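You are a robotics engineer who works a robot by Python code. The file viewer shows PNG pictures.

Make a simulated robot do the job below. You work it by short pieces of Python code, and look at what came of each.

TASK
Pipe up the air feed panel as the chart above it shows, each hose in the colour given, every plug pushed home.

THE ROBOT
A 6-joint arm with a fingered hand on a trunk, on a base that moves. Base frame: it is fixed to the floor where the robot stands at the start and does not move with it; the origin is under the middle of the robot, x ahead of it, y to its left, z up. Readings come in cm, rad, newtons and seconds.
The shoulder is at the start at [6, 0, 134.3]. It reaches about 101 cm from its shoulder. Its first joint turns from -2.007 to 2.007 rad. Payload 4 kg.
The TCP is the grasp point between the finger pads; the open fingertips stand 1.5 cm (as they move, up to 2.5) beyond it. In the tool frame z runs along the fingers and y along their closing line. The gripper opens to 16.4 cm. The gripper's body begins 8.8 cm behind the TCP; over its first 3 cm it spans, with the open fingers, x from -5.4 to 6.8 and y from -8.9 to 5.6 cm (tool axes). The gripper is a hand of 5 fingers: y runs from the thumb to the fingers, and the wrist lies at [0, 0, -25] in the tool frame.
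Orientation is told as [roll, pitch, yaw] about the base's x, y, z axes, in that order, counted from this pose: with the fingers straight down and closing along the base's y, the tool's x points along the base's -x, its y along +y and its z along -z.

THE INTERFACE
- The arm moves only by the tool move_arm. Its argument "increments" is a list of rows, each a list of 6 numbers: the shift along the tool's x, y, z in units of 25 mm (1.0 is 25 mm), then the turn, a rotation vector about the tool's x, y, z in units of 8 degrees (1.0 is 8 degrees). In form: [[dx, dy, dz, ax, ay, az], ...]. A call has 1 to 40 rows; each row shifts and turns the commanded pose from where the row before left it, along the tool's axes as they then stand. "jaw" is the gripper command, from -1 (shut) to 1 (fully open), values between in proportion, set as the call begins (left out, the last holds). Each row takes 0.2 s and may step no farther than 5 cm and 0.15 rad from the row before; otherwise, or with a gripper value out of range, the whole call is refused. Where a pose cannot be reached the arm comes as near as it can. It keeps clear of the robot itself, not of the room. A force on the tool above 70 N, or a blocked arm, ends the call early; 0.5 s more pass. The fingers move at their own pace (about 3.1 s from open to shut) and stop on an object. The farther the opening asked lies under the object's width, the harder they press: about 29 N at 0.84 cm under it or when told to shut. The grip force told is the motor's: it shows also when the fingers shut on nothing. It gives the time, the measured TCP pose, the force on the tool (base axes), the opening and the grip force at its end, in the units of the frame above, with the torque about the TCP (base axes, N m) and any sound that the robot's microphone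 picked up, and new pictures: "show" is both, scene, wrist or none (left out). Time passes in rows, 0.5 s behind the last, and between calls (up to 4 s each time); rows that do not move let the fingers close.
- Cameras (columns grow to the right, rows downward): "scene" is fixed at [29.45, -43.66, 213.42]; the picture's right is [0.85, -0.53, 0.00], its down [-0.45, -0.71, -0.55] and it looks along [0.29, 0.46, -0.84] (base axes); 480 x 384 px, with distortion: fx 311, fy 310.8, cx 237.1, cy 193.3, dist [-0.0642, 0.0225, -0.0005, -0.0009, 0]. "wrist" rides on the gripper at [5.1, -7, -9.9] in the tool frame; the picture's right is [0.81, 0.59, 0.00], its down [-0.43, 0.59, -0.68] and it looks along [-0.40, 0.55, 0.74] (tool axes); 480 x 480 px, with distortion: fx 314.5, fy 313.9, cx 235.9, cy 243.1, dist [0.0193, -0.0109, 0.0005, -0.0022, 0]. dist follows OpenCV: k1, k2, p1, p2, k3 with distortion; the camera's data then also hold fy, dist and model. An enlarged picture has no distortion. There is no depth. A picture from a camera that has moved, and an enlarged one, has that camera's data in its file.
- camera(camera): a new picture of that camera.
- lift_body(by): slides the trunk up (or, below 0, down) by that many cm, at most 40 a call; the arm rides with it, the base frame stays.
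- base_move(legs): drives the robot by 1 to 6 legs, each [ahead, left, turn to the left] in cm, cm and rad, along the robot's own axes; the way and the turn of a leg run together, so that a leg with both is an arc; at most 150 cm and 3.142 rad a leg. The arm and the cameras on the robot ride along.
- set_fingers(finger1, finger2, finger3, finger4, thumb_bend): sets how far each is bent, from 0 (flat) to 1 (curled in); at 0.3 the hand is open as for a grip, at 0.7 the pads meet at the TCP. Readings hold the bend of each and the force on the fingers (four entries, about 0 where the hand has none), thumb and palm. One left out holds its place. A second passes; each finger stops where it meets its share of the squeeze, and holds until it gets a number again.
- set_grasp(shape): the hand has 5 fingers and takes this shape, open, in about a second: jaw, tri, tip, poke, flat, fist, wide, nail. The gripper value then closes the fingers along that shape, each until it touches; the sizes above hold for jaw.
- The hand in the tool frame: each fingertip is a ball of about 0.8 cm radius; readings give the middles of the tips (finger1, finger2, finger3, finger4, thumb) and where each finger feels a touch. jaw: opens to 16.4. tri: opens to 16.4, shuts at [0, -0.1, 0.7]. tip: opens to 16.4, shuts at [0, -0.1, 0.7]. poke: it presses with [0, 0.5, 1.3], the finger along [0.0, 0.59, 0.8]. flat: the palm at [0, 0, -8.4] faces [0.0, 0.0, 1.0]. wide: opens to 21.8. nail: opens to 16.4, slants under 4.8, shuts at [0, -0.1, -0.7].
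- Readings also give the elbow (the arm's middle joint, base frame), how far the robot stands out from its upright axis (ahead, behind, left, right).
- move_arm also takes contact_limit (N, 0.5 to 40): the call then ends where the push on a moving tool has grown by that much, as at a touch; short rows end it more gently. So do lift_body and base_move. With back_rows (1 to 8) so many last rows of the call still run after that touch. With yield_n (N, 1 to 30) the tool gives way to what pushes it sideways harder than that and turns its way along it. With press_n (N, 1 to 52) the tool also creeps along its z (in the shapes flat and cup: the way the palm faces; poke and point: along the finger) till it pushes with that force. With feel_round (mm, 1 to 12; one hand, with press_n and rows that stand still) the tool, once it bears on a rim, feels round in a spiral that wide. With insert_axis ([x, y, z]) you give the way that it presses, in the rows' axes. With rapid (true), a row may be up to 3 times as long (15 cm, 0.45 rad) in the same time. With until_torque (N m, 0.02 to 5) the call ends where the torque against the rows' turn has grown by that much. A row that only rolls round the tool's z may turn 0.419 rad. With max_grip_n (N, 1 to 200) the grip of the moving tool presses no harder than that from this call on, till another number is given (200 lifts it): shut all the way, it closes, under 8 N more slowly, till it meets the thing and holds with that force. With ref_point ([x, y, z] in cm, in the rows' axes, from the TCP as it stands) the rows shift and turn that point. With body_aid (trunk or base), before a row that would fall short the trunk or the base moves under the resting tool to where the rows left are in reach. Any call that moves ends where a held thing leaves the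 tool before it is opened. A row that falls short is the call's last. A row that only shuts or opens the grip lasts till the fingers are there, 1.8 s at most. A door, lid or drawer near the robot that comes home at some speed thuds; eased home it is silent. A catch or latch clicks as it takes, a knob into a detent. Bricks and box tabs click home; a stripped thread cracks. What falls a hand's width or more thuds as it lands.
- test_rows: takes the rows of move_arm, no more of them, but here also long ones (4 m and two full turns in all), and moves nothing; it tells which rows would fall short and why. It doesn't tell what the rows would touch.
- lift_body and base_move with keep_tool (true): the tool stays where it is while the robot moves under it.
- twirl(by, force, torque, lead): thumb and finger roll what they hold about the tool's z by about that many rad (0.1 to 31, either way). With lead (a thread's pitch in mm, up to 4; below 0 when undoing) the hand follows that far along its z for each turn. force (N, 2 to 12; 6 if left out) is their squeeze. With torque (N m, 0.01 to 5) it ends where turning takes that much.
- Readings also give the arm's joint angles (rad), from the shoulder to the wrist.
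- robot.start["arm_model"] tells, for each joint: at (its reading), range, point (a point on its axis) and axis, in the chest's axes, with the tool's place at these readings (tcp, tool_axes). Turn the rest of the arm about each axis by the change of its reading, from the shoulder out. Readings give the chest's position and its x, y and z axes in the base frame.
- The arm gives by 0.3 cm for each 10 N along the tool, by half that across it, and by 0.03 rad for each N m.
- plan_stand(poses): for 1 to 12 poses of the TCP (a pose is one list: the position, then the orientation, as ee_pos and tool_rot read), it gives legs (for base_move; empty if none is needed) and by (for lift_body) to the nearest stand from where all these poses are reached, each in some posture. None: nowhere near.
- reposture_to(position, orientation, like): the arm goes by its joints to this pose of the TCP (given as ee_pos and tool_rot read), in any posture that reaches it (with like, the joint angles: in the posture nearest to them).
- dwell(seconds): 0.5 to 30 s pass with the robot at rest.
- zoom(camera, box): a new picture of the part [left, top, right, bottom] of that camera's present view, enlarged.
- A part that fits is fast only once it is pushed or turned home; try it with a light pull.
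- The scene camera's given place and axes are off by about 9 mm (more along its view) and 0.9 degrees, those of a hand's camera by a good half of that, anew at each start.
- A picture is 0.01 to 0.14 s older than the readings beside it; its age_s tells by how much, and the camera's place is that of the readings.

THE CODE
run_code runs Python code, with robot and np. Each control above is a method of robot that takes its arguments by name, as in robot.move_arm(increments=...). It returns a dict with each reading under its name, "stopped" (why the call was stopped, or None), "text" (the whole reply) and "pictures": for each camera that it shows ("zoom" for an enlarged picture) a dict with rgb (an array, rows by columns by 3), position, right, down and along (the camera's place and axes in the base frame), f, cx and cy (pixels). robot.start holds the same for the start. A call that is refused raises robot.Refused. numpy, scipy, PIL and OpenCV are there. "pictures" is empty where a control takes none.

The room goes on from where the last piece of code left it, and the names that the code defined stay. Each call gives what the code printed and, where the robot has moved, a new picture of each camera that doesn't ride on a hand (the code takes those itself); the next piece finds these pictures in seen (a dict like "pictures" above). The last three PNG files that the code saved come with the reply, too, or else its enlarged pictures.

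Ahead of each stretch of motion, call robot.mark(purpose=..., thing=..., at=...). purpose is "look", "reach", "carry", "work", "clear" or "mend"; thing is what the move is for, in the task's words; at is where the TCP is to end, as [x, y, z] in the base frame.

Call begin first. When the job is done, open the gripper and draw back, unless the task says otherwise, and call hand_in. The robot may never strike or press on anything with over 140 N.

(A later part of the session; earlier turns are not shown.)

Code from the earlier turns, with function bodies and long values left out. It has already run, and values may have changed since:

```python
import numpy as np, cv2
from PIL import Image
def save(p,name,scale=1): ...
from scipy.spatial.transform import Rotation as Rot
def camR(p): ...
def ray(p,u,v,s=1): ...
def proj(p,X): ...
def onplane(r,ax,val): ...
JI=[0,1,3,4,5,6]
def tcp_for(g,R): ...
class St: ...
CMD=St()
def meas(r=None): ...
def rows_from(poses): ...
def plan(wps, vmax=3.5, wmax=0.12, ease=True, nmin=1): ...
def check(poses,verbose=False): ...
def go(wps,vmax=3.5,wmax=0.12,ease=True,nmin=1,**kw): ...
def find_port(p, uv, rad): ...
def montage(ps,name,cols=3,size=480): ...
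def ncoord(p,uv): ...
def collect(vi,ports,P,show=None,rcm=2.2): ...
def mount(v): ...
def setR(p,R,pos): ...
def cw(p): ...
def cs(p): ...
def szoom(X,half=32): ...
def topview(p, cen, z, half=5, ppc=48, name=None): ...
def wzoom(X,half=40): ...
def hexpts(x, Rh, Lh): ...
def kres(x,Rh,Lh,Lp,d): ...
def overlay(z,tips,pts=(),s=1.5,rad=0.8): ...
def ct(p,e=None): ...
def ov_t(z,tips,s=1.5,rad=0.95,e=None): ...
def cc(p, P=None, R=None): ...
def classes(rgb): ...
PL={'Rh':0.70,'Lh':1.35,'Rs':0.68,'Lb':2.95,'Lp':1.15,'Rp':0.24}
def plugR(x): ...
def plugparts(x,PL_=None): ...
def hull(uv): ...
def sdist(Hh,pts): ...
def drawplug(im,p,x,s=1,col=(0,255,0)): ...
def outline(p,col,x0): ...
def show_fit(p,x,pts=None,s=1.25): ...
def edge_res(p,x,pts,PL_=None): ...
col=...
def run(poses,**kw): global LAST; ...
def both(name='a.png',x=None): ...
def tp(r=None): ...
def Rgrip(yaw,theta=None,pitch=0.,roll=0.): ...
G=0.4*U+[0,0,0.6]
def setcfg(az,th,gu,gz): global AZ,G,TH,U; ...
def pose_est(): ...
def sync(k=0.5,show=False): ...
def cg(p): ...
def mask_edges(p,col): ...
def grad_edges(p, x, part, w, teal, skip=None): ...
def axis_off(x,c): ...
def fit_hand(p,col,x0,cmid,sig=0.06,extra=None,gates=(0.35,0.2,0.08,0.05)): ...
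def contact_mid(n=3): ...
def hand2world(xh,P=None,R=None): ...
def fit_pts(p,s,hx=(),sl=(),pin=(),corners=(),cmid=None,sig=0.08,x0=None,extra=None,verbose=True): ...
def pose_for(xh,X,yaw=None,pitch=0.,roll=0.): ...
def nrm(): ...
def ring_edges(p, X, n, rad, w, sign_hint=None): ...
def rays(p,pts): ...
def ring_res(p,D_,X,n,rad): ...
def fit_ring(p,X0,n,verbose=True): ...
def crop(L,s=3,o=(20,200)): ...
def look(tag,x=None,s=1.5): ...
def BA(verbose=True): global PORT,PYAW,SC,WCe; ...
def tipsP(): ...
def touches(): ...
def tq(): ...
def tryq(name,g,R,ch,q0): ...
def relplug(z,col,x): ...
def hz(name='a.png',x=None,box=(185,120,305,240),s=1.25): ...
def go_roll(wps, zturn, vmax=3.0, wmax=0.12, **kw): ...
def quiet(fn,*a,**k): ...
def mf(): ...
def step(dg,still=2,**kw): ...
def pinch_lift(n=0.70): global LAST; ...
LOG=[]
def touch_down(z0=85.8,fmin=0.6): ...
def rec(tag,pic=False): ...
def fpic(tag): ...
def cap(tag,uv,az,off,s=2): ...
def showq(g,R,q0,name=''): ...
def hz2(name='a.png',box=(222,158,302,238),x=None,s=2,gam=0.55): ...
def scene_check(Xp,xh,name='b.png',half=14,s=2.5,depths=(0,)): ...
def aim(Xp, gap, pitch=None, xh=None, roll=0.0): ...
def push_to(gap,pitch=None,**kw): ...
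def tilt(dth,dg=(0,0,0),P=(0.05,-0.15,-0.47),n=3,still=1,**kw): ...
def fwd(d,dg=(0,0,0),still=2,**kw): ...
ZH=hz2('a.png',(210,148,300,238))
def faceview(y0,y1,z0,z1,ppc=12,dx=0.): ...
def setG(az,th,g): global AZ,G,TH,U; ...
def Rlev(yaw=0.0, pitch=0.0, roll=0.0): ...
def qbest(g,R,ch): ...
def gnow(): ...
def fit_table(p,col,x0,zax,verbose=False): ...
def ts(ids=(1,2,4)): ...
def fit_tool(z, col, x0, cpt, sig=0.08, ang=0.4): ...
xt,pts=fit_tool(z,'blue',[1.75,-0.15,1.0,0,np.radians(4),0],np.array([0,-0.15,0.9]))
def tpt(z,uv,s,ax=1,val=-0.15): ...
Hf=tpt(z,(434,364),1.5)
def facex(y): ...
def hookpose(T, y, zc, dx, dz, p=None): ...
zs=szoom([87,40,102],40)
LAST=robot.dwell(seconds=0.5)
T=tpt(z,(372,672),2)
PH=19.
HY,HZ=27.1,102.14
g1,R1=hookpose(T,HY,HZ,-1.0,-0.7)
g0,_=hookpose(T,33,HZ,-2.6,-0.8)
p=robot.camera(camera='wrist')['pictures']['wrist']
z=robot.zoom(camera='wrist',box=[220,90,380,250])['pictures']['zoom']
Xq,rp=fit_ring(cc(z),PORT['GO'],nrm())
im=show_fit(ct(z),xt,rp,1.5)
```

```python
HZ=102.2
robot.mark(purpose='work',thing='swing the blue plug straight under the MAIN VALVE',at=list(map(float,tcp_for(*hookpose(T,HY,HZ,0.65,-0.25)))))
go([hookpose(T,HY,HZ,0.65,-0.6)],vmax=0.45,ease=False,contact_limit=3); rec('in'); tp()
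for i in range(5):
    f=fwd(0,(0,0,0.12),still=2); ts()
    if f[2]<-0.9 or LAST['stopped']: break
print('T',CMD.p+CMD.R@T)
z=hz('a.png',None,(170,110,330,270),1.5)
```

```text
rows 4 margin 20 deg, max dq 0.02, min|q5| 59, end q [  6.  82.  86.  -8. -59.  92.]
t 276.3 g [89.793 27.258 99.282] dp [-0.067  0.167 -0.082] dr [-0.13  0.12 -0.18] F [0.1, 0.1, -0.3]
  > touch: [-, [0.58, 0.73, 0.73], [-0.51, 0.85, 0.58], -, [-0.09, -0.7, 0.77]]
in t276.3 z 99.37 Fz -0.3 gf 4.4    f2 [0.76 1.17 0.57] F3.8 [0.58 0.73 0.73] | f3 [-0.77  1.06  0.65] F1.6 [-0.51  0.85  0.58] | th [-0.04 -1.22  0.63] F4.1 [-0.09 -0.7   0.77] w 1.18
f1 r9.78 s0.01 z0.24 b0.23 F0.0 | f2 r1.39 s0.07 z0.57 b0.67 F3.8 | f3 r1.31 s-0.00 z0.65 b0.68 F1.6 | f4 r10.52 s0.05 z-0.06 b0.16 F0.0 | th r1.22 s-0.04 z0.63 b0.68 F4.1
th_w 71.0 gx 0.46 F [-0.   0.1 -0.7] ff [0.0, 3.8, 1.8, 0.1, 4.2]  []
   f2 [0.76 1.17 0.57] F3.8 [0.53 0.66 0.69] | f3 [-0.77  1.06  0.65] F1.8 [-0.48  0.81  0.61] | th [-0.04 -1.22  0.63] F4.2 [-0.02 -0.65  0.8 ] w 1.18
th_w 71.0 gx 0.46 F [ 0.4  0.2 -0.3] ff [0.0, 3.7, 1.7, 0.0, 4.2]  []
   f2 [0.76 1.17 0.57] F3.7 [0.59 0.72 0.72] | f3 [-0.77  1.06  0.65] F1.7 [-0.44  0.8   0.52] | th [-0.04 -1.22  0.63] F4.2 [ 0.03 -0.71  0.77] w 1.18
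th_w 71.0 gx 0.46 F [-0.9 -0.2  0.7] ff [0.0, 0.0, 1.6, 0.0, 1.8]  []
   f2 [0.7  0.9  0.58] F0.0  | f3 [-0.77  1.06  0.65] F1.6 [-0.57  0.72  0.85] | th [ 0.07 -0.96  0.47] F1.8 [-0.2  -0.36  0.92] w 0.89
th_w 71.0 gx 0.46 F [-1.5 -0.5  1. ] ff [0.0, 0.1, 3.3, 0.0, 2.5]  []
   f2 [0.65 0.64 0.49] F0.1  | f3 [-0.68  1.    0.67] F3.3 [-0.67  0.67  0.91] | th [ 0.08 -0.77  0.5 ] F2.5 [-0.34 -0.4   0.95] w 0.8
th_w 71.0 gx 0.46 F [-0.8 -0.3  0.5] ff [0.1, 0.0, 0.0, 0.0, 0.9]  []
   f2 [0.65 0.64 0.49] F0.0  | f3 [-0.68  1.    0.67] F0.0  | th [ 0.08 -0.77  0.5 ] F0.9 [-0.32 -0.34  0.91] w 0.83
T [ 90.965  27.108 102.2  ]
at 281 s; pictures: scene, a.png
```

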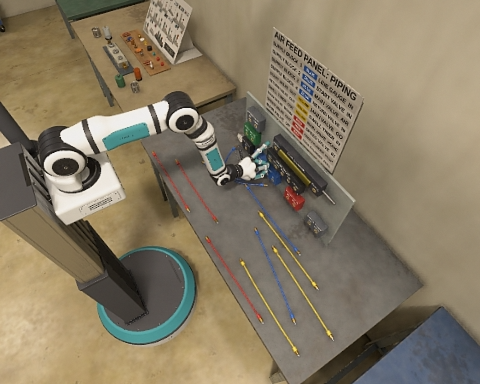

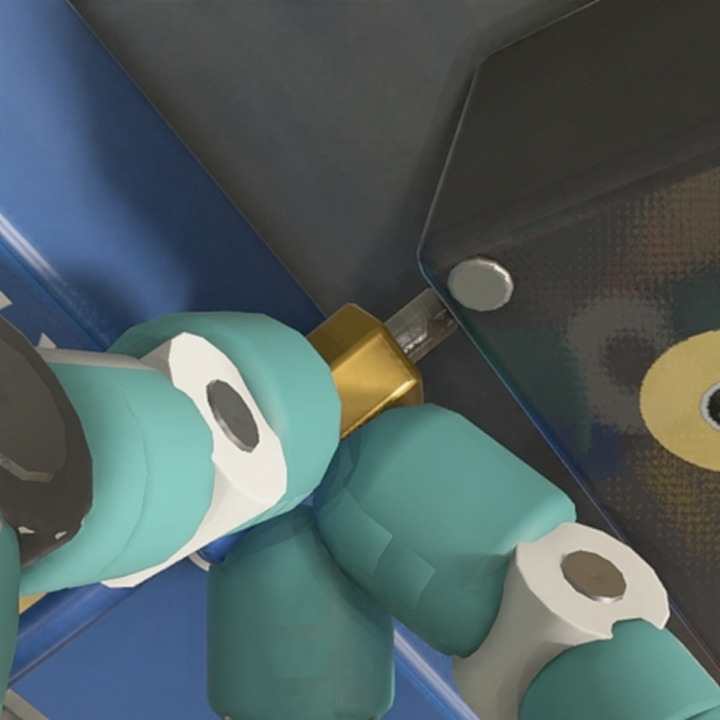

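```python
print(LAST['text'])
p=robot.camera(camera='wrist')['pictures']['wrist']; save(p,'w.png',2)
zs=szoom([89,27,99.5],16); im=cv2.resize(zs['rgb'],None,fx=2,fy=2,interpolation=cv2.INTER_CUBIC); Image.fromarray((255*(im/255.)**0.7).astype(np.uint8)).save('b.png')
```

```text
clock: 281.0
ee_pos: [88.75, 26.98, 100.22]
tool_rot: [0.006, 1.235, -3.124]
wrist_force: [-1.1, 0.1, -0.1]
mean force: [-0.77, -0.26, 0.51]
torque: [0.01, 0.01, 0.01]
grip_width: 0.83
gripper_force: 2.9
shape: tri
bend: [0.18, 0.7, 0.68, 0.19, 0.68]
finger forces: [0.1, 0.0, 0.0, 0.0, 0.9, 0.0]
fingertips: [[9.97, -3.17, -0.05], [0.65, 0.64, 0.49], [-0.68, 1.0, 0.67], [-9.87, -3.23, -0.11], [0.08, -0.77, 0.5]]
touch: [-, -, -, -, [-0.32, -0.34, 0.91]]
joint angles: [0.112, 1.419, 0.0, 1.518, -0.138, -1.035, 1.599]
elbow: [53.07, 28.03, 147.58]
joints allow a turn about the tool's z of: [1.396, -4.538]
trunk travel left (down, up): [-98.6, 0.4]
robot x, y, heading: [12.08, 31.95, 0.003]
stands out: [81.2, 33.5, 30.8, 30.9]
chest position: [12.2, 32.25, 145.73]
chest axes: [[1.0, -0.0028, -0.002], [0.0028, 1.0, -0.0006], [0.002, 0.0006, 1.0]]
at 281 s; pictures: w.png, b.png
```

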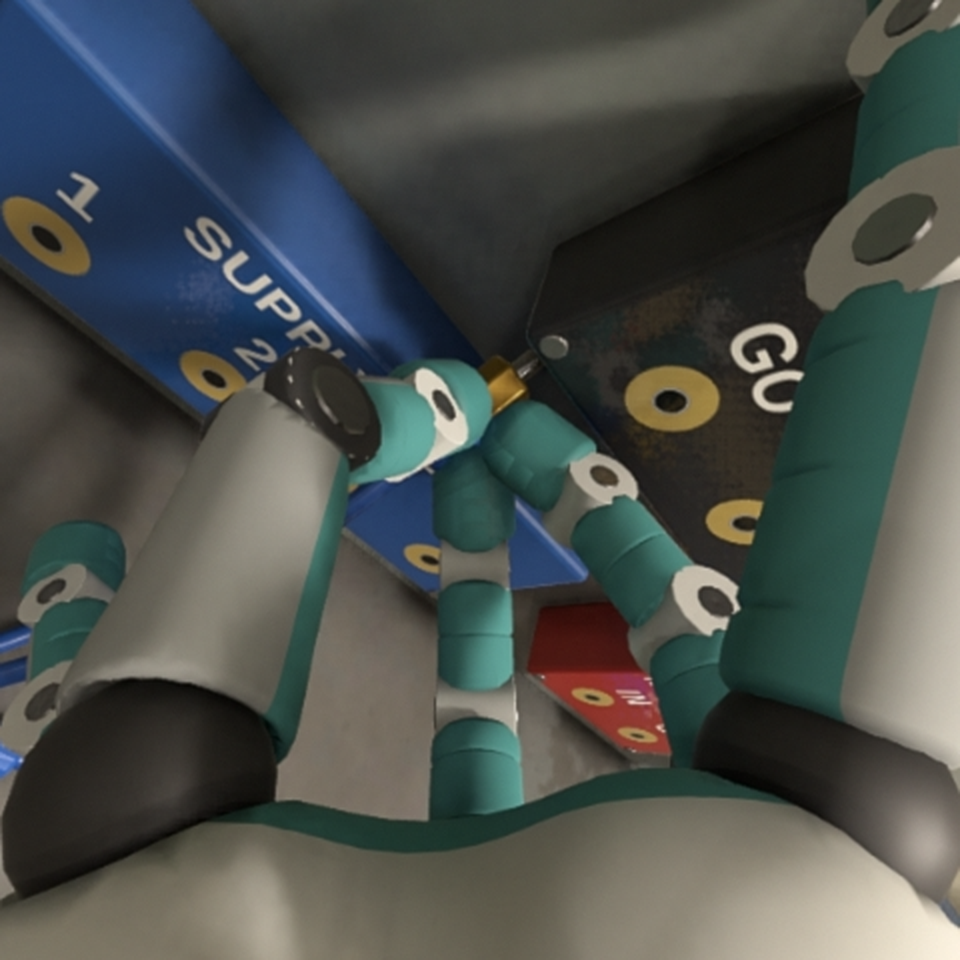

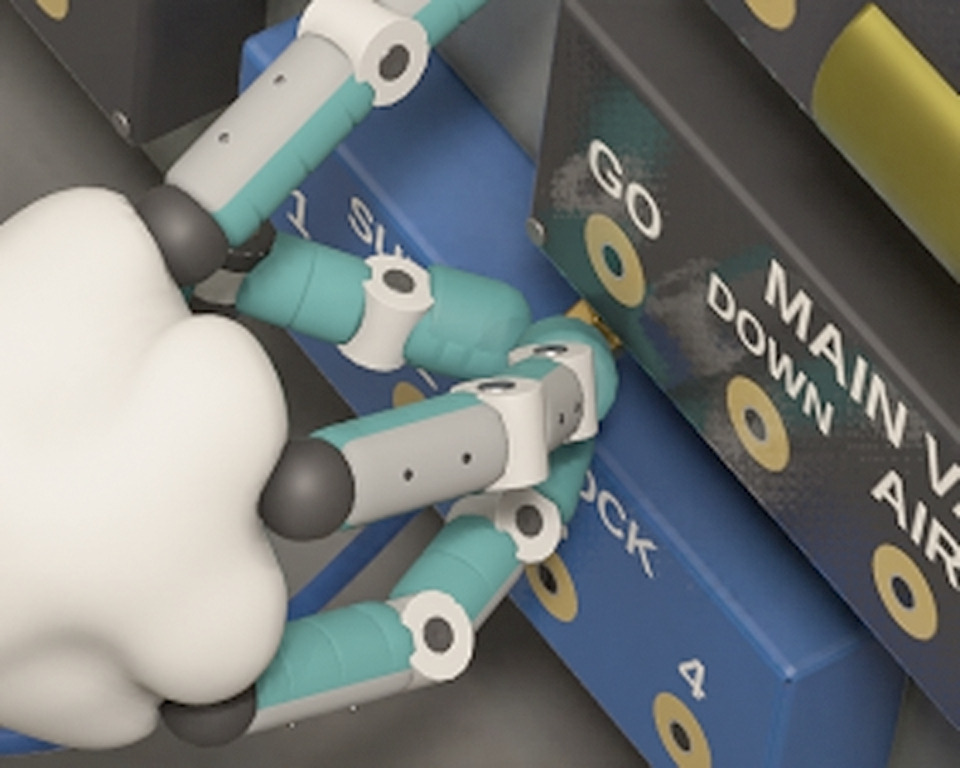

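```python
robot.mark(purpose='mend',thing='blue hose plug (slid out of the grip)',at=list(map(float,CMD.p+[0.6,0,0])))
tilt(2,0.25*nrm(),P=(0,0,0),n=2,still=0,contact_limit=6); ts()
tilt(2,0.35*nrm(),P=(0,0,0),n=2,still=1,jaw=-0.86,contact_limit=8); ts(); tp()
z=hz('a.png',None,(170,110,330,270),1.5)
```

```text
th_w 73.0 gx 0.21 F [-2.8  0.9  2.2] ff [0.0, 0.0, 2.3, 0.1, 2.1]  []
   f2 [0.65 0.64 0.49] F0.0  | f3 [-0.75  0.99  0.57] F2.3 [-0.57  0.74  0.8 ] | th [ 0.08 -0.77  0.5 ] F2.1 [-0.33 -0.44  0.88] w 0.77
th_w 75.0 gx -0.14 F [-0.3  0.   1.3] ff [0.0, 0.1, 0.9, 0.0, 0.4]  []
   f2 [0.82 1.08 0.66] F0.1  | f3 [-0.86  1.1   0.56] F0.9 [-1.06  0.94  0.99] | th [ 0.03 -1.53  0.67] F0.4 [-0.27 -0.86  1.07] w 1.12
f1 r11.94 s0.03 z-1.12 b0.00 F0.0 | f2 r1.36 s-0.03 z0.66 b0.67 F0.1 | f3 r1.40 s0.05 z0.56 b0.67 F0.9 | f4 r11.84 s0.06 z-1.11 b0.00 F0.0 | th r1.53 s0.03 z0.67 b0.67 F0.4
at 283 s; pictures: scene, a.png
```

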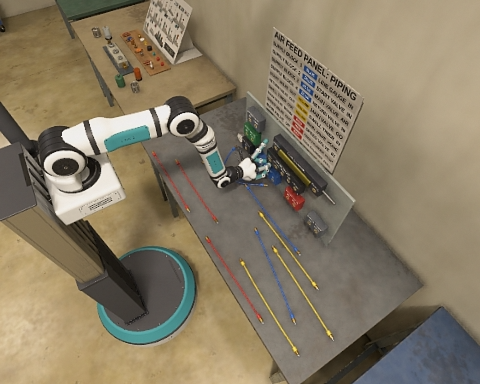

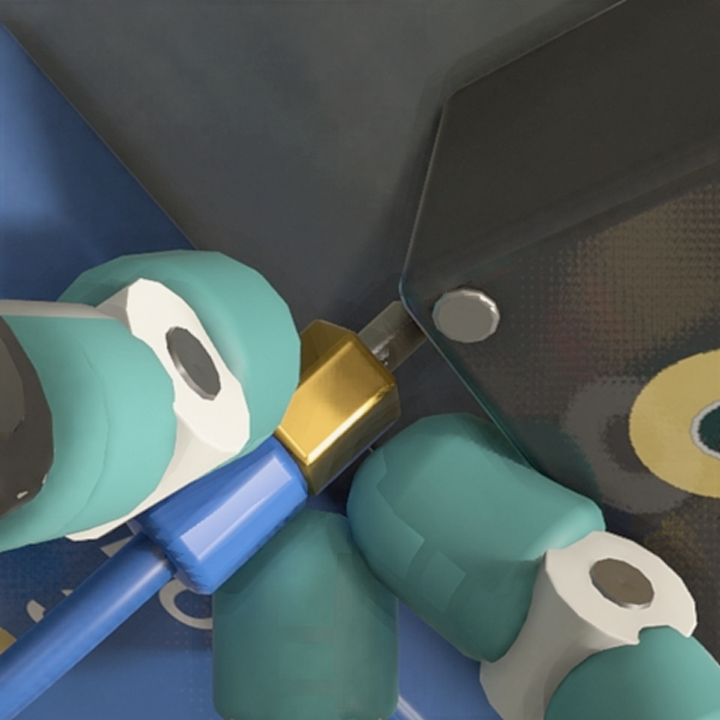

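```python
import time, inspect
w=robot.camera(camera='wrist')['pictures']['wrist']; save(w,'w.png',2)
s=robot.camera(camera='scene')['pictures']['scene']; save(s,'s.png',2.5)
z=hz2('a.png')
print(robot.start['text'][:3000] if 'text' in robot.start else robot.start.keys())
```

```text
clock: 0.0
ee_pos: [31.65, 30.55, 142.34]
tool_rot: [0.004, -0.003, 0.0]
wrist_force: [-0.9, 1.0, -0.1]
torque: [-0.01, -0.01, 0.0]
grip_width: 16.41
gripper_force: 0.0
shape: jaw
bend: [0.3, 0.3, 0.3, 0.3, 0.3]
finger forces: [0.0, 0.1, 0.0, 0.0, 0.0, 0.0]
fingertips: [[8.5, -2.84, 0.72], [5.3, 7.28, 0.72], [-5.36, 7.29, 0.67], [-8.52, -2.82, 0.7], [-0.05, -9.04, 0.72]]
joint angles: [-0.867, -0.14, 0.0, 1.864, 0.0, 1.41, -0.703]
elbow: [5.26, -0.81, 170.0]
trunk travel left (down, up): [-87.1, 11.9]
robot x, y, heading: [-0.04, 0.05, 0.005]
stands out: [41.4, 30.8, 39.0, 30.8]
chest position: [0.09, 0.16, 134.27]
chest axes: [[1.0, 0.0, -0.0003], [0.0, 1.0, -0.0016], [0.0003, 0.0016, 1.0]]
at 283 s; pictures: w.png, s.png, a.png
```

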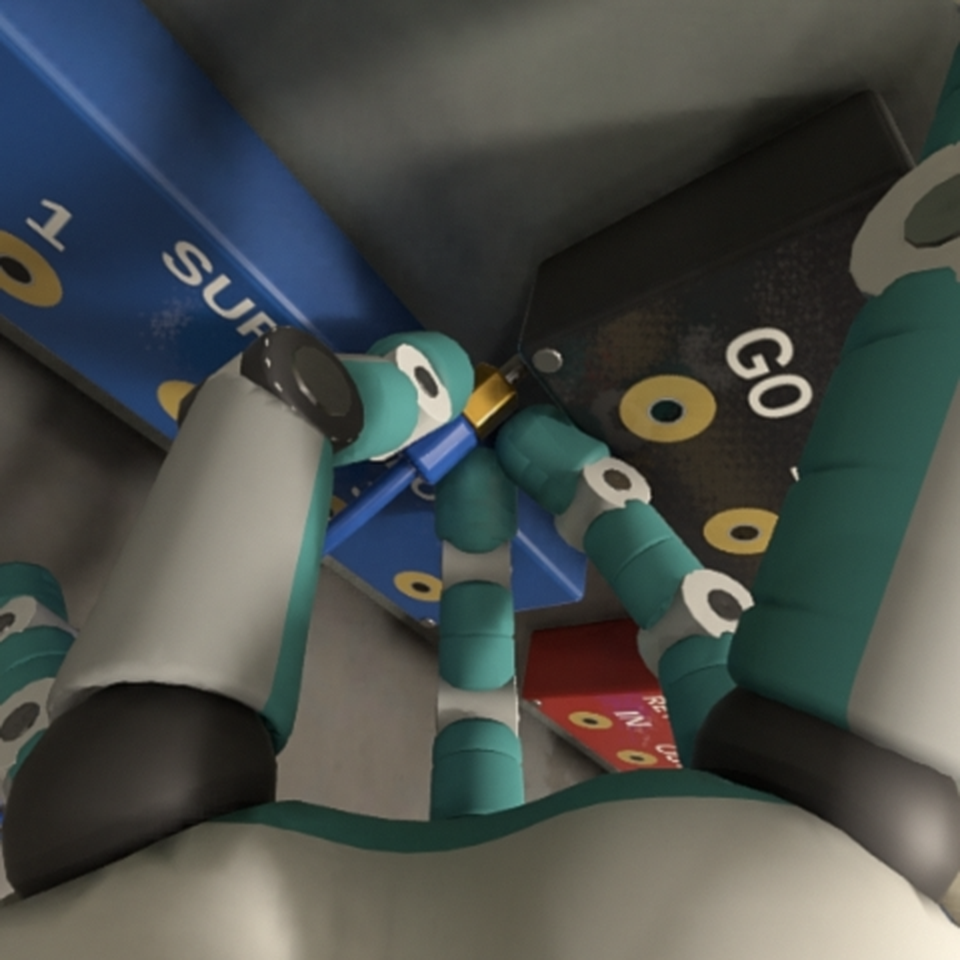

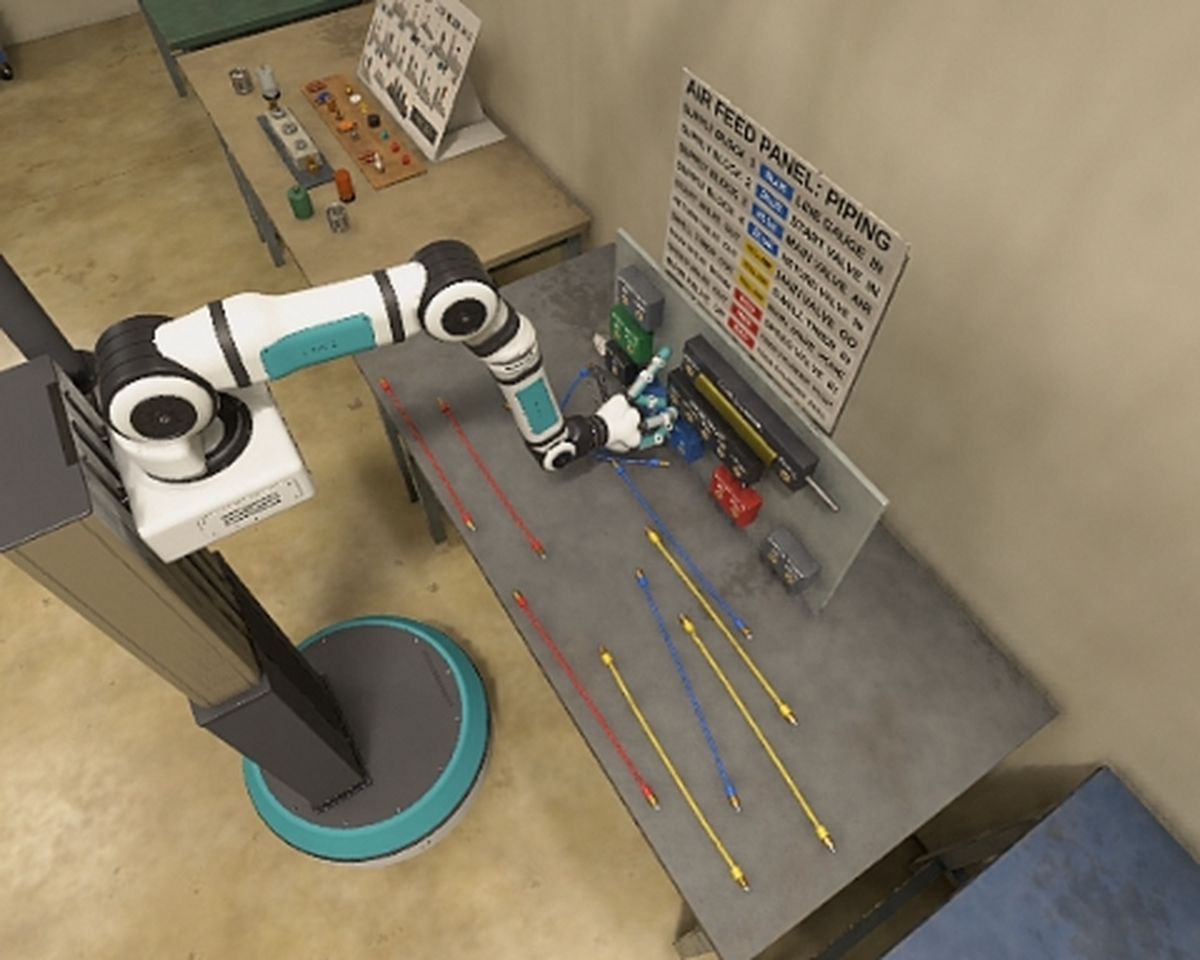

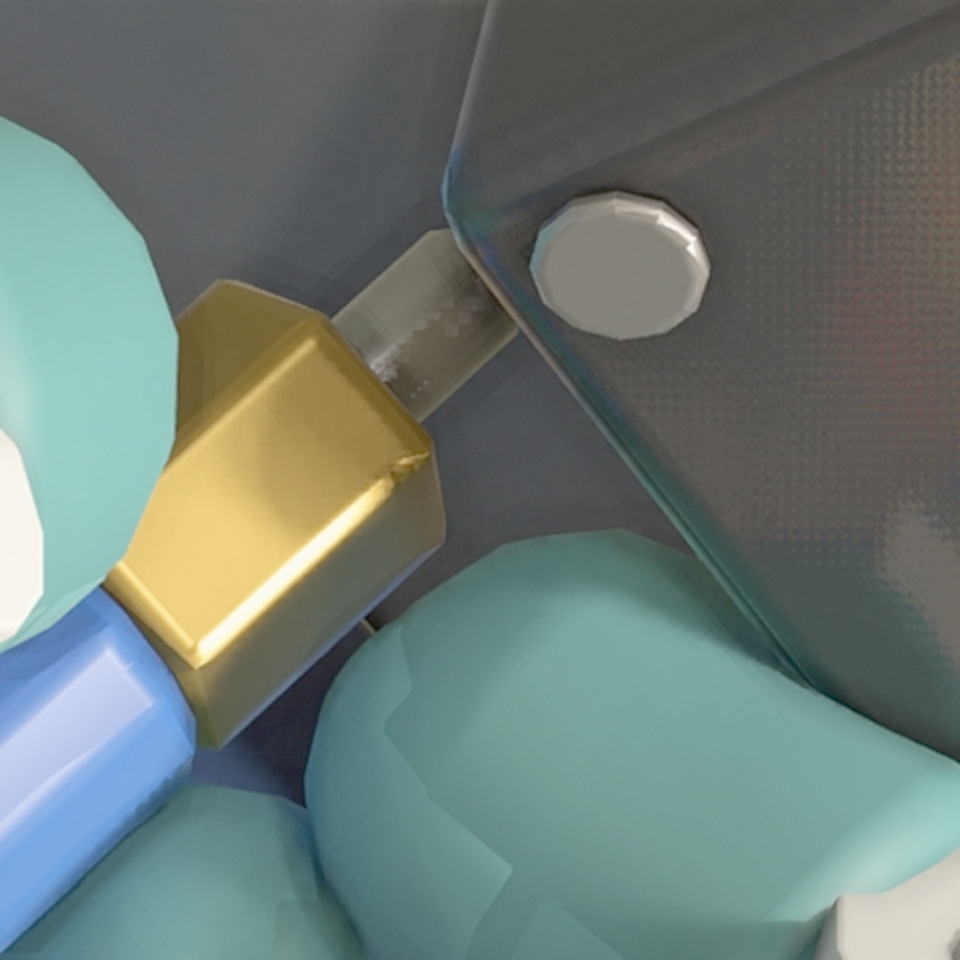

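```python
z=robot.zoom(camera='wrist',box=[190,160,290,260])['pictures']['zoom']
for x0,cpt in (([1.2,-0.2,1.8,0,0.5,0],[-0.3,-0.25,1.2]),([1.0,-0.2,1.2,0,0.3,0],[-0.3,-0.2,0.9])):
    xt,pts=fit_tool(z,'b' if False else col,x0,cpt,sig=0.5)
im=show_fit(ct(z),xt,pts,2); im=(255*(im/255.)**0.6).astype(np.uint8); Image.fromarray(im).save('a.png')
zs=szoom(np.array([90,27,100.3]),16); im=cv2.resize(zs['rgb'],None,fx=2.5,fy=2.5,interpolation=cv2.INTER_CUBIC); im=(255*(im/255.)**0.6).astype(np.uint8)
Image.fromarray(im).save('b.png'); print(col,CMD.p,CMD.R)
```

```text
hex front [ 0.845 -0.489  1.73 ] axis [ 0.707 -0.002  0.707] theta 45.0 inl 152 / 1156 off [-0.307  0.237  0.308]
hex front [ 1.16  -0.662  1.313] axis [ 0.882 -0.092  0.461] theta 27.5 inl 137 / 1156 off [-0.117  0.321  0.289]
blue [ 89.497  26.94  100.225] [[ 0.259  0.012  0.966]
 [ 0.003 -1.     0.012]
 [ 0.966 -0.    -0.259]]
at 283 s; pictures: a.png, b.png
```

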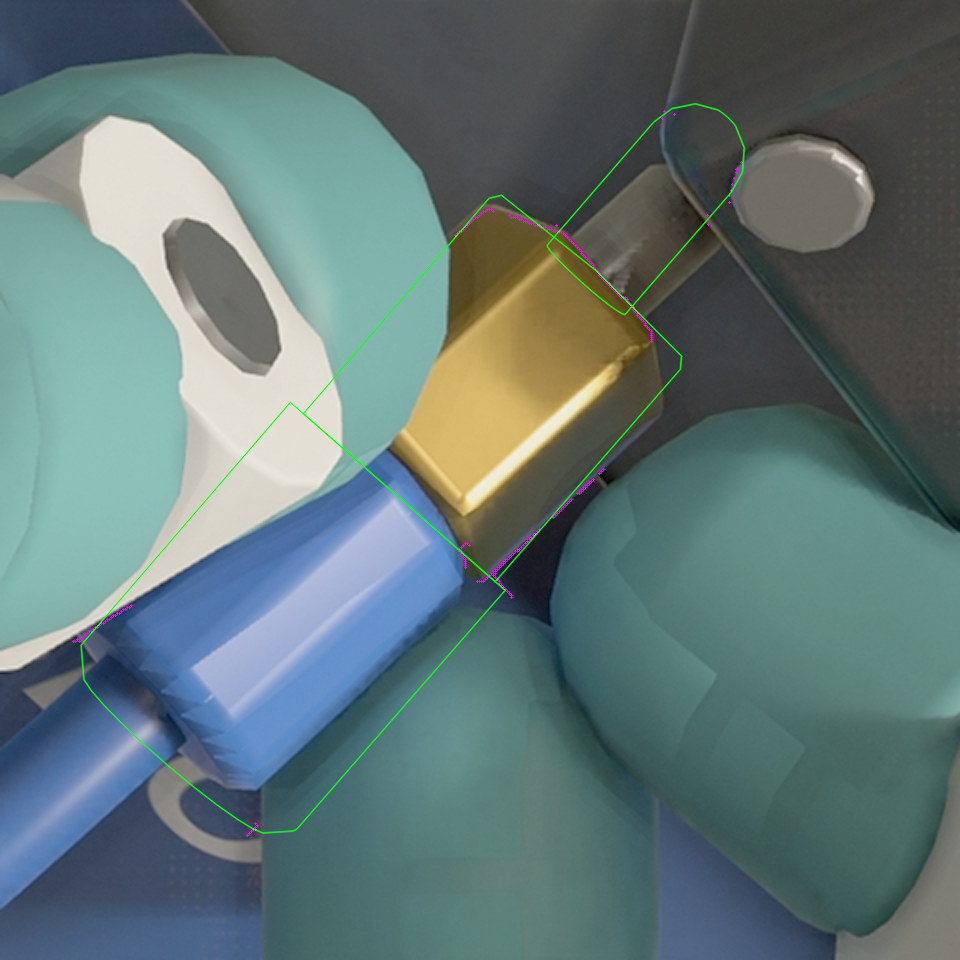

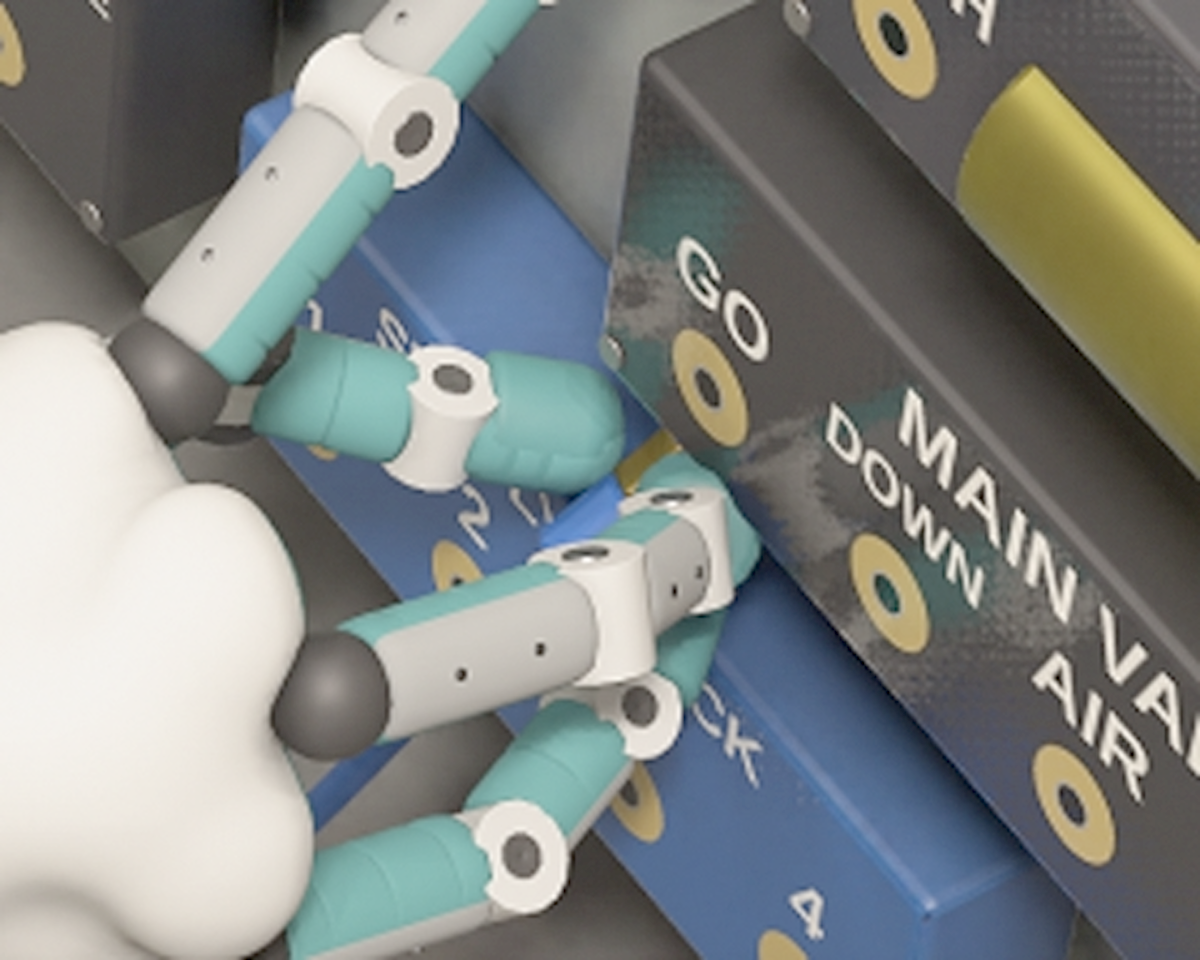

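```python
xt,pts=fit_pts(ct(z),2,hx=[(452,243),(470,225),(600,472),(540,530),(630,443)],sl=[(440,612),(380,668),(300,745),(235,785)],pin=[(590,215),(630,183),(660,300),(700,262)],corners=[(490,206),(560,235),(652,338),(662,412)],x0=[1.0,-0.3,1.8,0,0.6,0])
print(plugR(xt)[:,0])
im=show_fit(ct(z),xt,pts,2); im=(255*(im/255.)**0.6).astype(np.uint8); Image.fromarray(im).save('a.png')
pm,Rm=meas()
a=plugR(xt)[:,0]
for nm,t in zip(('f2','f3','th'),np.array(LAST['fingertips'])[[1,2,4]]):
    d=t-xt[:3]; s_=d@a; print(nm,'along',s_.round(2),'perp',(d-s_*a).round(2),np.linalg.norm(d-s_*a).round(2))
print('pin end',pm+Rm@(xt[:3]+a),'rear',pm+Rm@(xt[:3]-2.97*a),'dir',Rm@a)
for nm,t in zip(('f2','f3','th'),np.array(LAST['fingertips'])[[1,2,4]]): print(nm,pm+Rm@t)
```

```text
cost 11.1 [ 0.792 -0.107  2.087] [ 8.5 35.3 28.8] sd [0.03  0.044 0.072] [1.3 1.4 1.4] off None
[0.807 0.121 0.578]
f2 along -0.66 perp [ 0.56  1.27 -1.05] 1.74
f3 along -2.07 perp [ 0.02  1.46 -0.33] 1.49
th along -1.61 perp [ 0.53 -1.23 -0.49] 1.43
pin end [ 92.427  27.004 101.101] rear [89.38  27.461 98.597] dir [ 0.768 -0.115  0.631]
f2 [ 90.3    25.917 100.86 ]
f3 [89.772 25.896 99.262]
th [ 90.079  28.527 100.101]
at 283 s; pictures: a.png
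```

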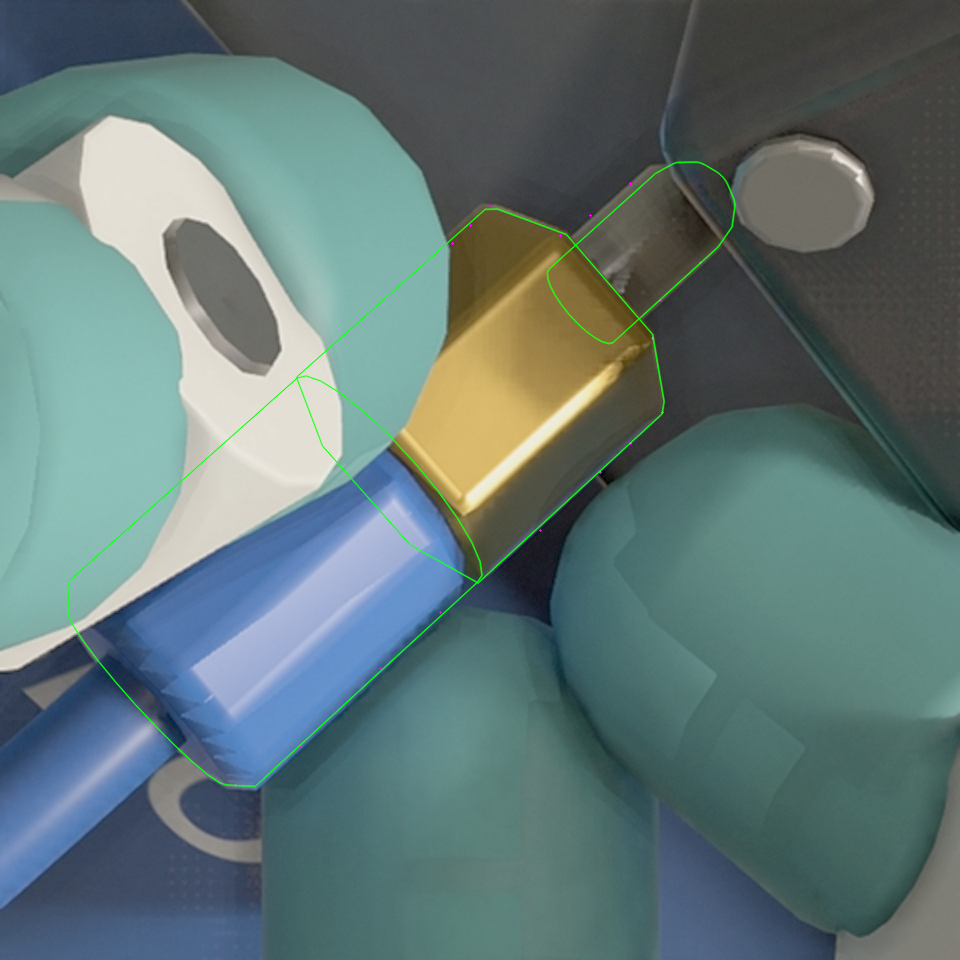

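```python
RNG=np.random.default_rng(0)
def tealmask(rgb):
    h=cv2.cvtColor(rgb,cv2.COLOR_RGB2HSV); return (h[...,0]>68)&(h[...,0]<97)&(h[...,1]>60)&(h[...,2]>22)
def gradpyr(rgb,sigs):
    im=np.sqrt(rgb.astype(np.float32)/255); out=[]
    for s in sigs:
        b=cv2.GaussianBlur(im,(0,0),s); out.append((cv2.Sobel(b,cv2.CV_32F,1,0,ksize=3)/8*s*2.5,cv2.Sobel(b,cv2.CV_32F,0,1,ksize=3)/8*s*2.5))
    return out
RS0,RS1=0.635,0.675
def contour(P,R,Cc):
    # P (n,3), R (n,3,3): sample points, tangents, weights on the visible edges of the plug, in the plug's own frame
    n=len(P); c=np.einsum('nji,nj->ni',R,Cc-P); D=np.hypot(c[:,1],c[:,2]); al=np.arctan2(c[:,2],c[:,1]); X=[];Tn=[];W=[]
    def add(x,t,w): X.append(x);Tn.append(np.broadcast_to(t,x.shape));W.append(np.broadcast_to(w,x.shape[:2]))
    def cyl(ss,rr,w):
        for sg in (1,-1):
            an=al[:,None]+sg*np.arccos(np.clip(rr[None]/D[:,None],0,1)); add(np.stack([np.broadcast_to(ss,an.shape),rr*np.cos(an),rr*np.sin(an)],-1),np.array([1.,0,0]),w)
    cyl(np.linspace(-2.8,-1.5,12),np.linspace(RS1,RS0,12),1.); cyl(np.linspace(-3.9,-3.15,6),np.full(6,.3),.5)
    ss=np.linspace(0.1,0.75,7); vis=(c[:,0,None]>0)|(ss[None]>0.5*(-c[:,0]/D)[:,None]); cyl(ss,np.full(7,PL['Rp']),vis*1.)
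    an=al[:,None]+np.pi+np.linspace(-1.3,1.3,12)[None]+np.where(c[:,0]>-2.97,np.pi,0)[:,None]
    add(np.stack([np.full(an.shape,-2.93),.65*np.cos(an),.65*np.sin(an)],-1),np.stack([0*an,-np.sin(an),np.cos(an)],-1),1.)
    a6=np.radians(np.arange(7)*60); V=np.stack([0*a6,np.cos(a6),np.sin(a6)],1)*(PL['Rh']-.005); fa=a6[:6]+np.pi/6
    ff=(c[:,1,None]*np.cos(fa)+c[:,2,None]*np.sin(fa))>0.6
    for j in range(6):
        sil=ff[:,j]^ff[:,j-1]; both=ff[:,j]&ff[:,j-1]
        add(np.broadcast_to(V[j]+np.linspace(-1.25,-.1,10)[:,None]*[1,0,0],(n,10,3)),np.array([1.,0,0]),(sil*1.+both*.4)[:,None])
        E=V[j]+np.linspace(.12,.88,5)[:,None]*(V[j+1]-V[j]); t=V[j+1]-V[j]
        add(np.broadcast_to(E+[-.01,0,0],(n,5,3)),t,np.where(c[:,0]>0,np.where(ff[:,j],.5,1.),ff[:,j]*1.)[:,None])
        add(np.broadcast_to(E+[-1.35,0,0],(n,5,3)),t,ff[:,j,None]*.8)
    X=np.concatenate(X,1);Tn=np.concatenate(Tn,1);W=np.concatenate(W,1)
    return P[:,None]+np.einsum('nij,nkj->nki',R,X),np.einsum('nij,nkj->nki',R,Tn),W
def pin2(p,X):
    c=(X-p['position'])@camR(p); return np.stack([p['f']*c[...,0]/c[...,2]+p['cx'],p['f']*c[...,1]/c[...,2]+p['cy']],-1)
def escore(p,g,occ,P,R,m0=0.12,neutral=0.4):
    X,Tn,W=contour(P,R,np.array(p['position'])); uv=pin2(p,X); t=pin2(p,X+.01*Tn)-uv; t/=np.linalg.norm(t,axis=-1,keepdims=True)+1e-12
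    u=uv[...,0].astype(np.float32);v=uv[...,1].astype(np.float32); gx=cv2.remap(g[0],u,v,cv2.INTER_LINEAR);gy=cv2.remap(g[1],u,v,cv2.INTER_LINEAR)
    gn=np.linalg.norm(-gx*t[...,1,None]+gy*t[...,0,None],axis=-1);gt_=np.linalg.norm(gx*t[...,0,None]+gy*t[...,1,None],axis=-1)
    m=np.maximum(gn-gt_,0); sc=m/(m+m0); o=cv2.remap(occ,u,v,cv2.INTER_LINEAR,borderValue=1)
    return (W*(1-o)*(sc-neutral*0.5)).sum(1)
def axdist(P,A,c):
    d=c-P; s=(d*A).sum(-1); return np.linalg.norm(d-s[...,None]*A,axis=-1),s
def track(p,P0,R0,sp=0.25,sa=10.,prior=None,occ=None,nrun=3,ret_all=False):
    # cross-entropy search of the plug's pose on the picture's edges
    ppc=p['f']/((P0-p['position'])@p['along']); sg=[max(1.,k*ppc) for k in (0.07,0.04,0.02,0.012)]; gp_=gradpyr(p['rgb'],sg)
    if occ is None: occ=cv2.erode(tealmask(p['rgb']).astype(np.uint8),np.ones((5,5),np.uint8)).astype(np.float32)
    res=[]
    for run_ in range(nrun):
        mu=np.r_[np.zeros(3),np.radians(20)*run_,0,0]; Cv=np.diag(np.r_[[sp]*3,np.radians([12,sa,sa])]**2)
        def pose(y):
            R=R0@Rot.from_rotvec(y[:,3:]*[0,1,1]).as_matrix()@Rot.from_rotvec(y[:,3:]*[1,0,0]).as_matrix()
            return P0-1.4*R0[:,0]+y[:,:3]+1.4*R[:,:,0],R
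        for it in range(22):
            y=RNG.multivariate_normal(mu,Cv,900 if it<3 else 300); P,R=pose(y); g=gp_[min(3,it//5)]
            s=escore(p,g,occ,P,R)-0.5*((y[:,:3]/sp/2)**2).sum(1)-0.5*((y[:,4:]/np.radians(sa)/2)**2).sum(1)
            if prior: s=s-prior(P,R)
            el=y[np.argsort(-s)[:30]]; wv=np.linspace(1,.2,30);wv/=wv.sum(); d=el-mu; Cv=0.35*Cv+0.65*(d.T*wv)@d+1e-8*np.eye(6); mu=wv@el
        P,R=pose(mu[None]); res.append((s.max(),P[0],R[0]))
    res.sort(key=lambda r:-r[0]); return res if ret_all else res[0]
def contact_prior(ids=None,sig=0.06,extra=None):
    Tt=np.array(LAST['fingertips']); F=LAST['finger forces']; ids=[i for i in range(5) if F[i]>0.3] if ids is None else ids
    def f(P,R):
        e=0
        for i in range(5):
            d,s=axdist(P,R[:,:,0],Tt[i]); d0=1.46-0.008*F[i]
            e=e+(np.log1p(((d-d0)/sig)**2)*1.0 if i in ids else (np.minimum(d-1.4,0)/sig)**2*((s<0)&(s>-2.97)))
        return e
    return f
def drawc(im,p,P,R,s,col=(0,255,0)):
    X,Tn,W=contour(P[None],R[None],np.array(p['position'])); uv=(pin2(p,X[0][W[0]>0])+.5)*s-.5
    for u,v in uv: cv2.circle(im,(int(u*8),int(v*8)),int(6*max(s,1.3)),col,-1,cv2.LINE_AA,3)
    u,v=(pin2(p,P+R[:,0]*1.0)+.5)*s-.5; cv2.drawMarker(im,(int(u),int(v)),(255,0,255),0,8,1); return im
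def gam(im,g=0.6): return (255*(im/255.)**g).astype(np.uint8)
def report(P,R):
    a=R[:,0]; Tt=np.array(LAST['fingertips']); nn=np.cross(a,[0,1.,0]); nn/=np.linalg.norm(nn); c=(Tt[4]*2+Tt[1]+Tt[2])/4
    d=c-P; print('P',P.round(2),'a',a.round(3),'phi %.1f'%np.degrees(np.arcsin(a[2])),'e %.2f hexahead %.2f'%(-(d@nn),-(d@a)),'|',' '.join('%s(s%.2f n%.2f d%.2f F%.1f)'%(nm,(Tt[i]-P)@a,(Tt[i]-P)@nn,axdist(P,a,Tt[i])[0],LAST['finger forces'][i]) for i,nm in enumerate(('f1','f2','f3','f4','th')) if axdist(P,a,Tt[i])[0]<3))
HP=None
def see(name='a.png',sp=0.2,sa=8.,ids=None,s=1.5,box=(180,150,300,270),pri=True):
    global HP,ZH
    ZH=ct(robot.zoom(camera='wrist',box=list(box))['pictures']['zoom']); rs=track(ZH,HP[0],HP[1],sp,sa,contact_prior(ids) if pri else None,ret_all=True)
    print('scores',[round(r[0],1) for r in rs],end=' '); HP=(rs[0][1],rs[0][2]); report(*HP)
    im=drawc(gam(cv2.resize(ZH['rgb'],None,fx=s,fy=s,interpolation=cv2.INTER_CUBIC)),ZH,*HP,s)
    if name: Image.fromarray(im).save(name)
    return im
HP=(np.array([1.0,-0.2,1.8]),plugR(np.array([0,0,0,0,0.5,0]))); t0=time.time(); see(s=2); print(time.time()-t0)
```

```text
scores [np.float64(16.7), np.float64(16.7), np.float64(16.7)] P [ 0.86 -0.15  2.02] a [0.856 0.076 0.511] phi 30.8 e 0.74 hexahead 1.44 | f2(s-0.63 n-1.14 d1.72 F0.1) f3(s-2.12 n-0.37 d1.46 F0.9) th(s-1.50 n-0.73 d1.47 F0.4)
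7.1312384605407715
at 283 s; pictures: a.png
```

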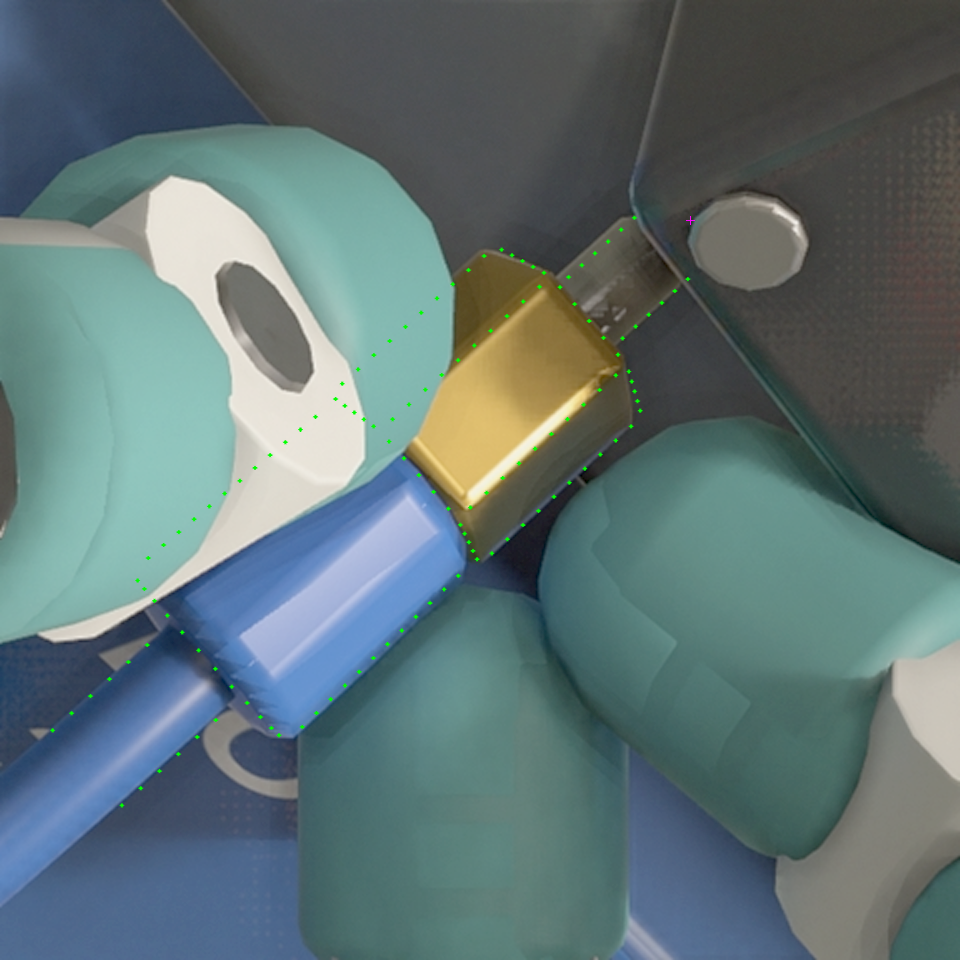

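```python
def status():
    extra=[l for l in LAST['text'].split('\n') if any(w in l for w in ('sound','click','microphone','heard','thud'))]
    print('t %.1f tcp'%LAST['clock'],CMD.p.round(2),'F',mf().round(1),'ff',LAST['finger forces'][:5],'w',LAST['grip_width'],LAST['stopped'] or '',extra or '')
def mv(dp=(0,0,0),rv=(0,0,0),about=None,n=None,still=1,v=0.5,w=4.,**kw):
    # small move: shift dp and turn rv (deg, base axes) about a point
    dp=np.array(dp,float);rv=np.array(rv,float); Pw=CMD.p if about is None else np.array(about,float)
    n=n or max(1,int(np.ceil(max(np.linalg.norm(dp)/v,np.linalg.norm(rv)/w)))); poses=[]
    for s in np.linspace(0,1,n+1)[1:]:
        D=Rot.from_rotvec(np.radians(rv)*s).as_matrix(); poses.append((Pw+D@(CMD.p-Pw)+s*dp,D@CMD.R))
    if quiet(check,poses)<0.02: raise RuntimeError('margin')
    quiet(run,poses+[poses[-1]]*still,**kw); status()
def Wp(x): return CMD.p+CMD.R@np.array(x,float)
LEFT=np.cross([0,0,1.],nrm()); UP=np.array([0,0,1.])
robot.mark(purpose='mend',thing='blue hose plug',at=[89.5,18.9,100.2])
mv(rv=-10*LEFT,about=Wp(HP[0]-2.1*HP[1][:,0]),n=5)
im=see(s=2); print(np.degrees(np.array(LAST['joint angles'])[JI]).round(0))
```

```text
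t 284.5 tcp [ 89.31  26.94 100.09] F [-0.7  0.5  0.7] ff [0.0, 0.0, 2.3, 0.0, 1.2] w 1.12  
scores [np.float64(8.2), np.float64(8.2), np.float64(7.3)] P [ 0.76 -0.14  2.16] a [0.851 0.029 0.524] phi 31.6 e 0.89 hexahead 1.37 | f2(s-0.70 n-1.31 d1.80 F0.0) f3(s-2.12 n-0.47 d1.50 F2.3) th(s-1.34 n-0.88 d1.45 F1.2)
[  6.  91.  78.  -8. -74.  92.]
at 285 s; pictures: scene, a.png
```

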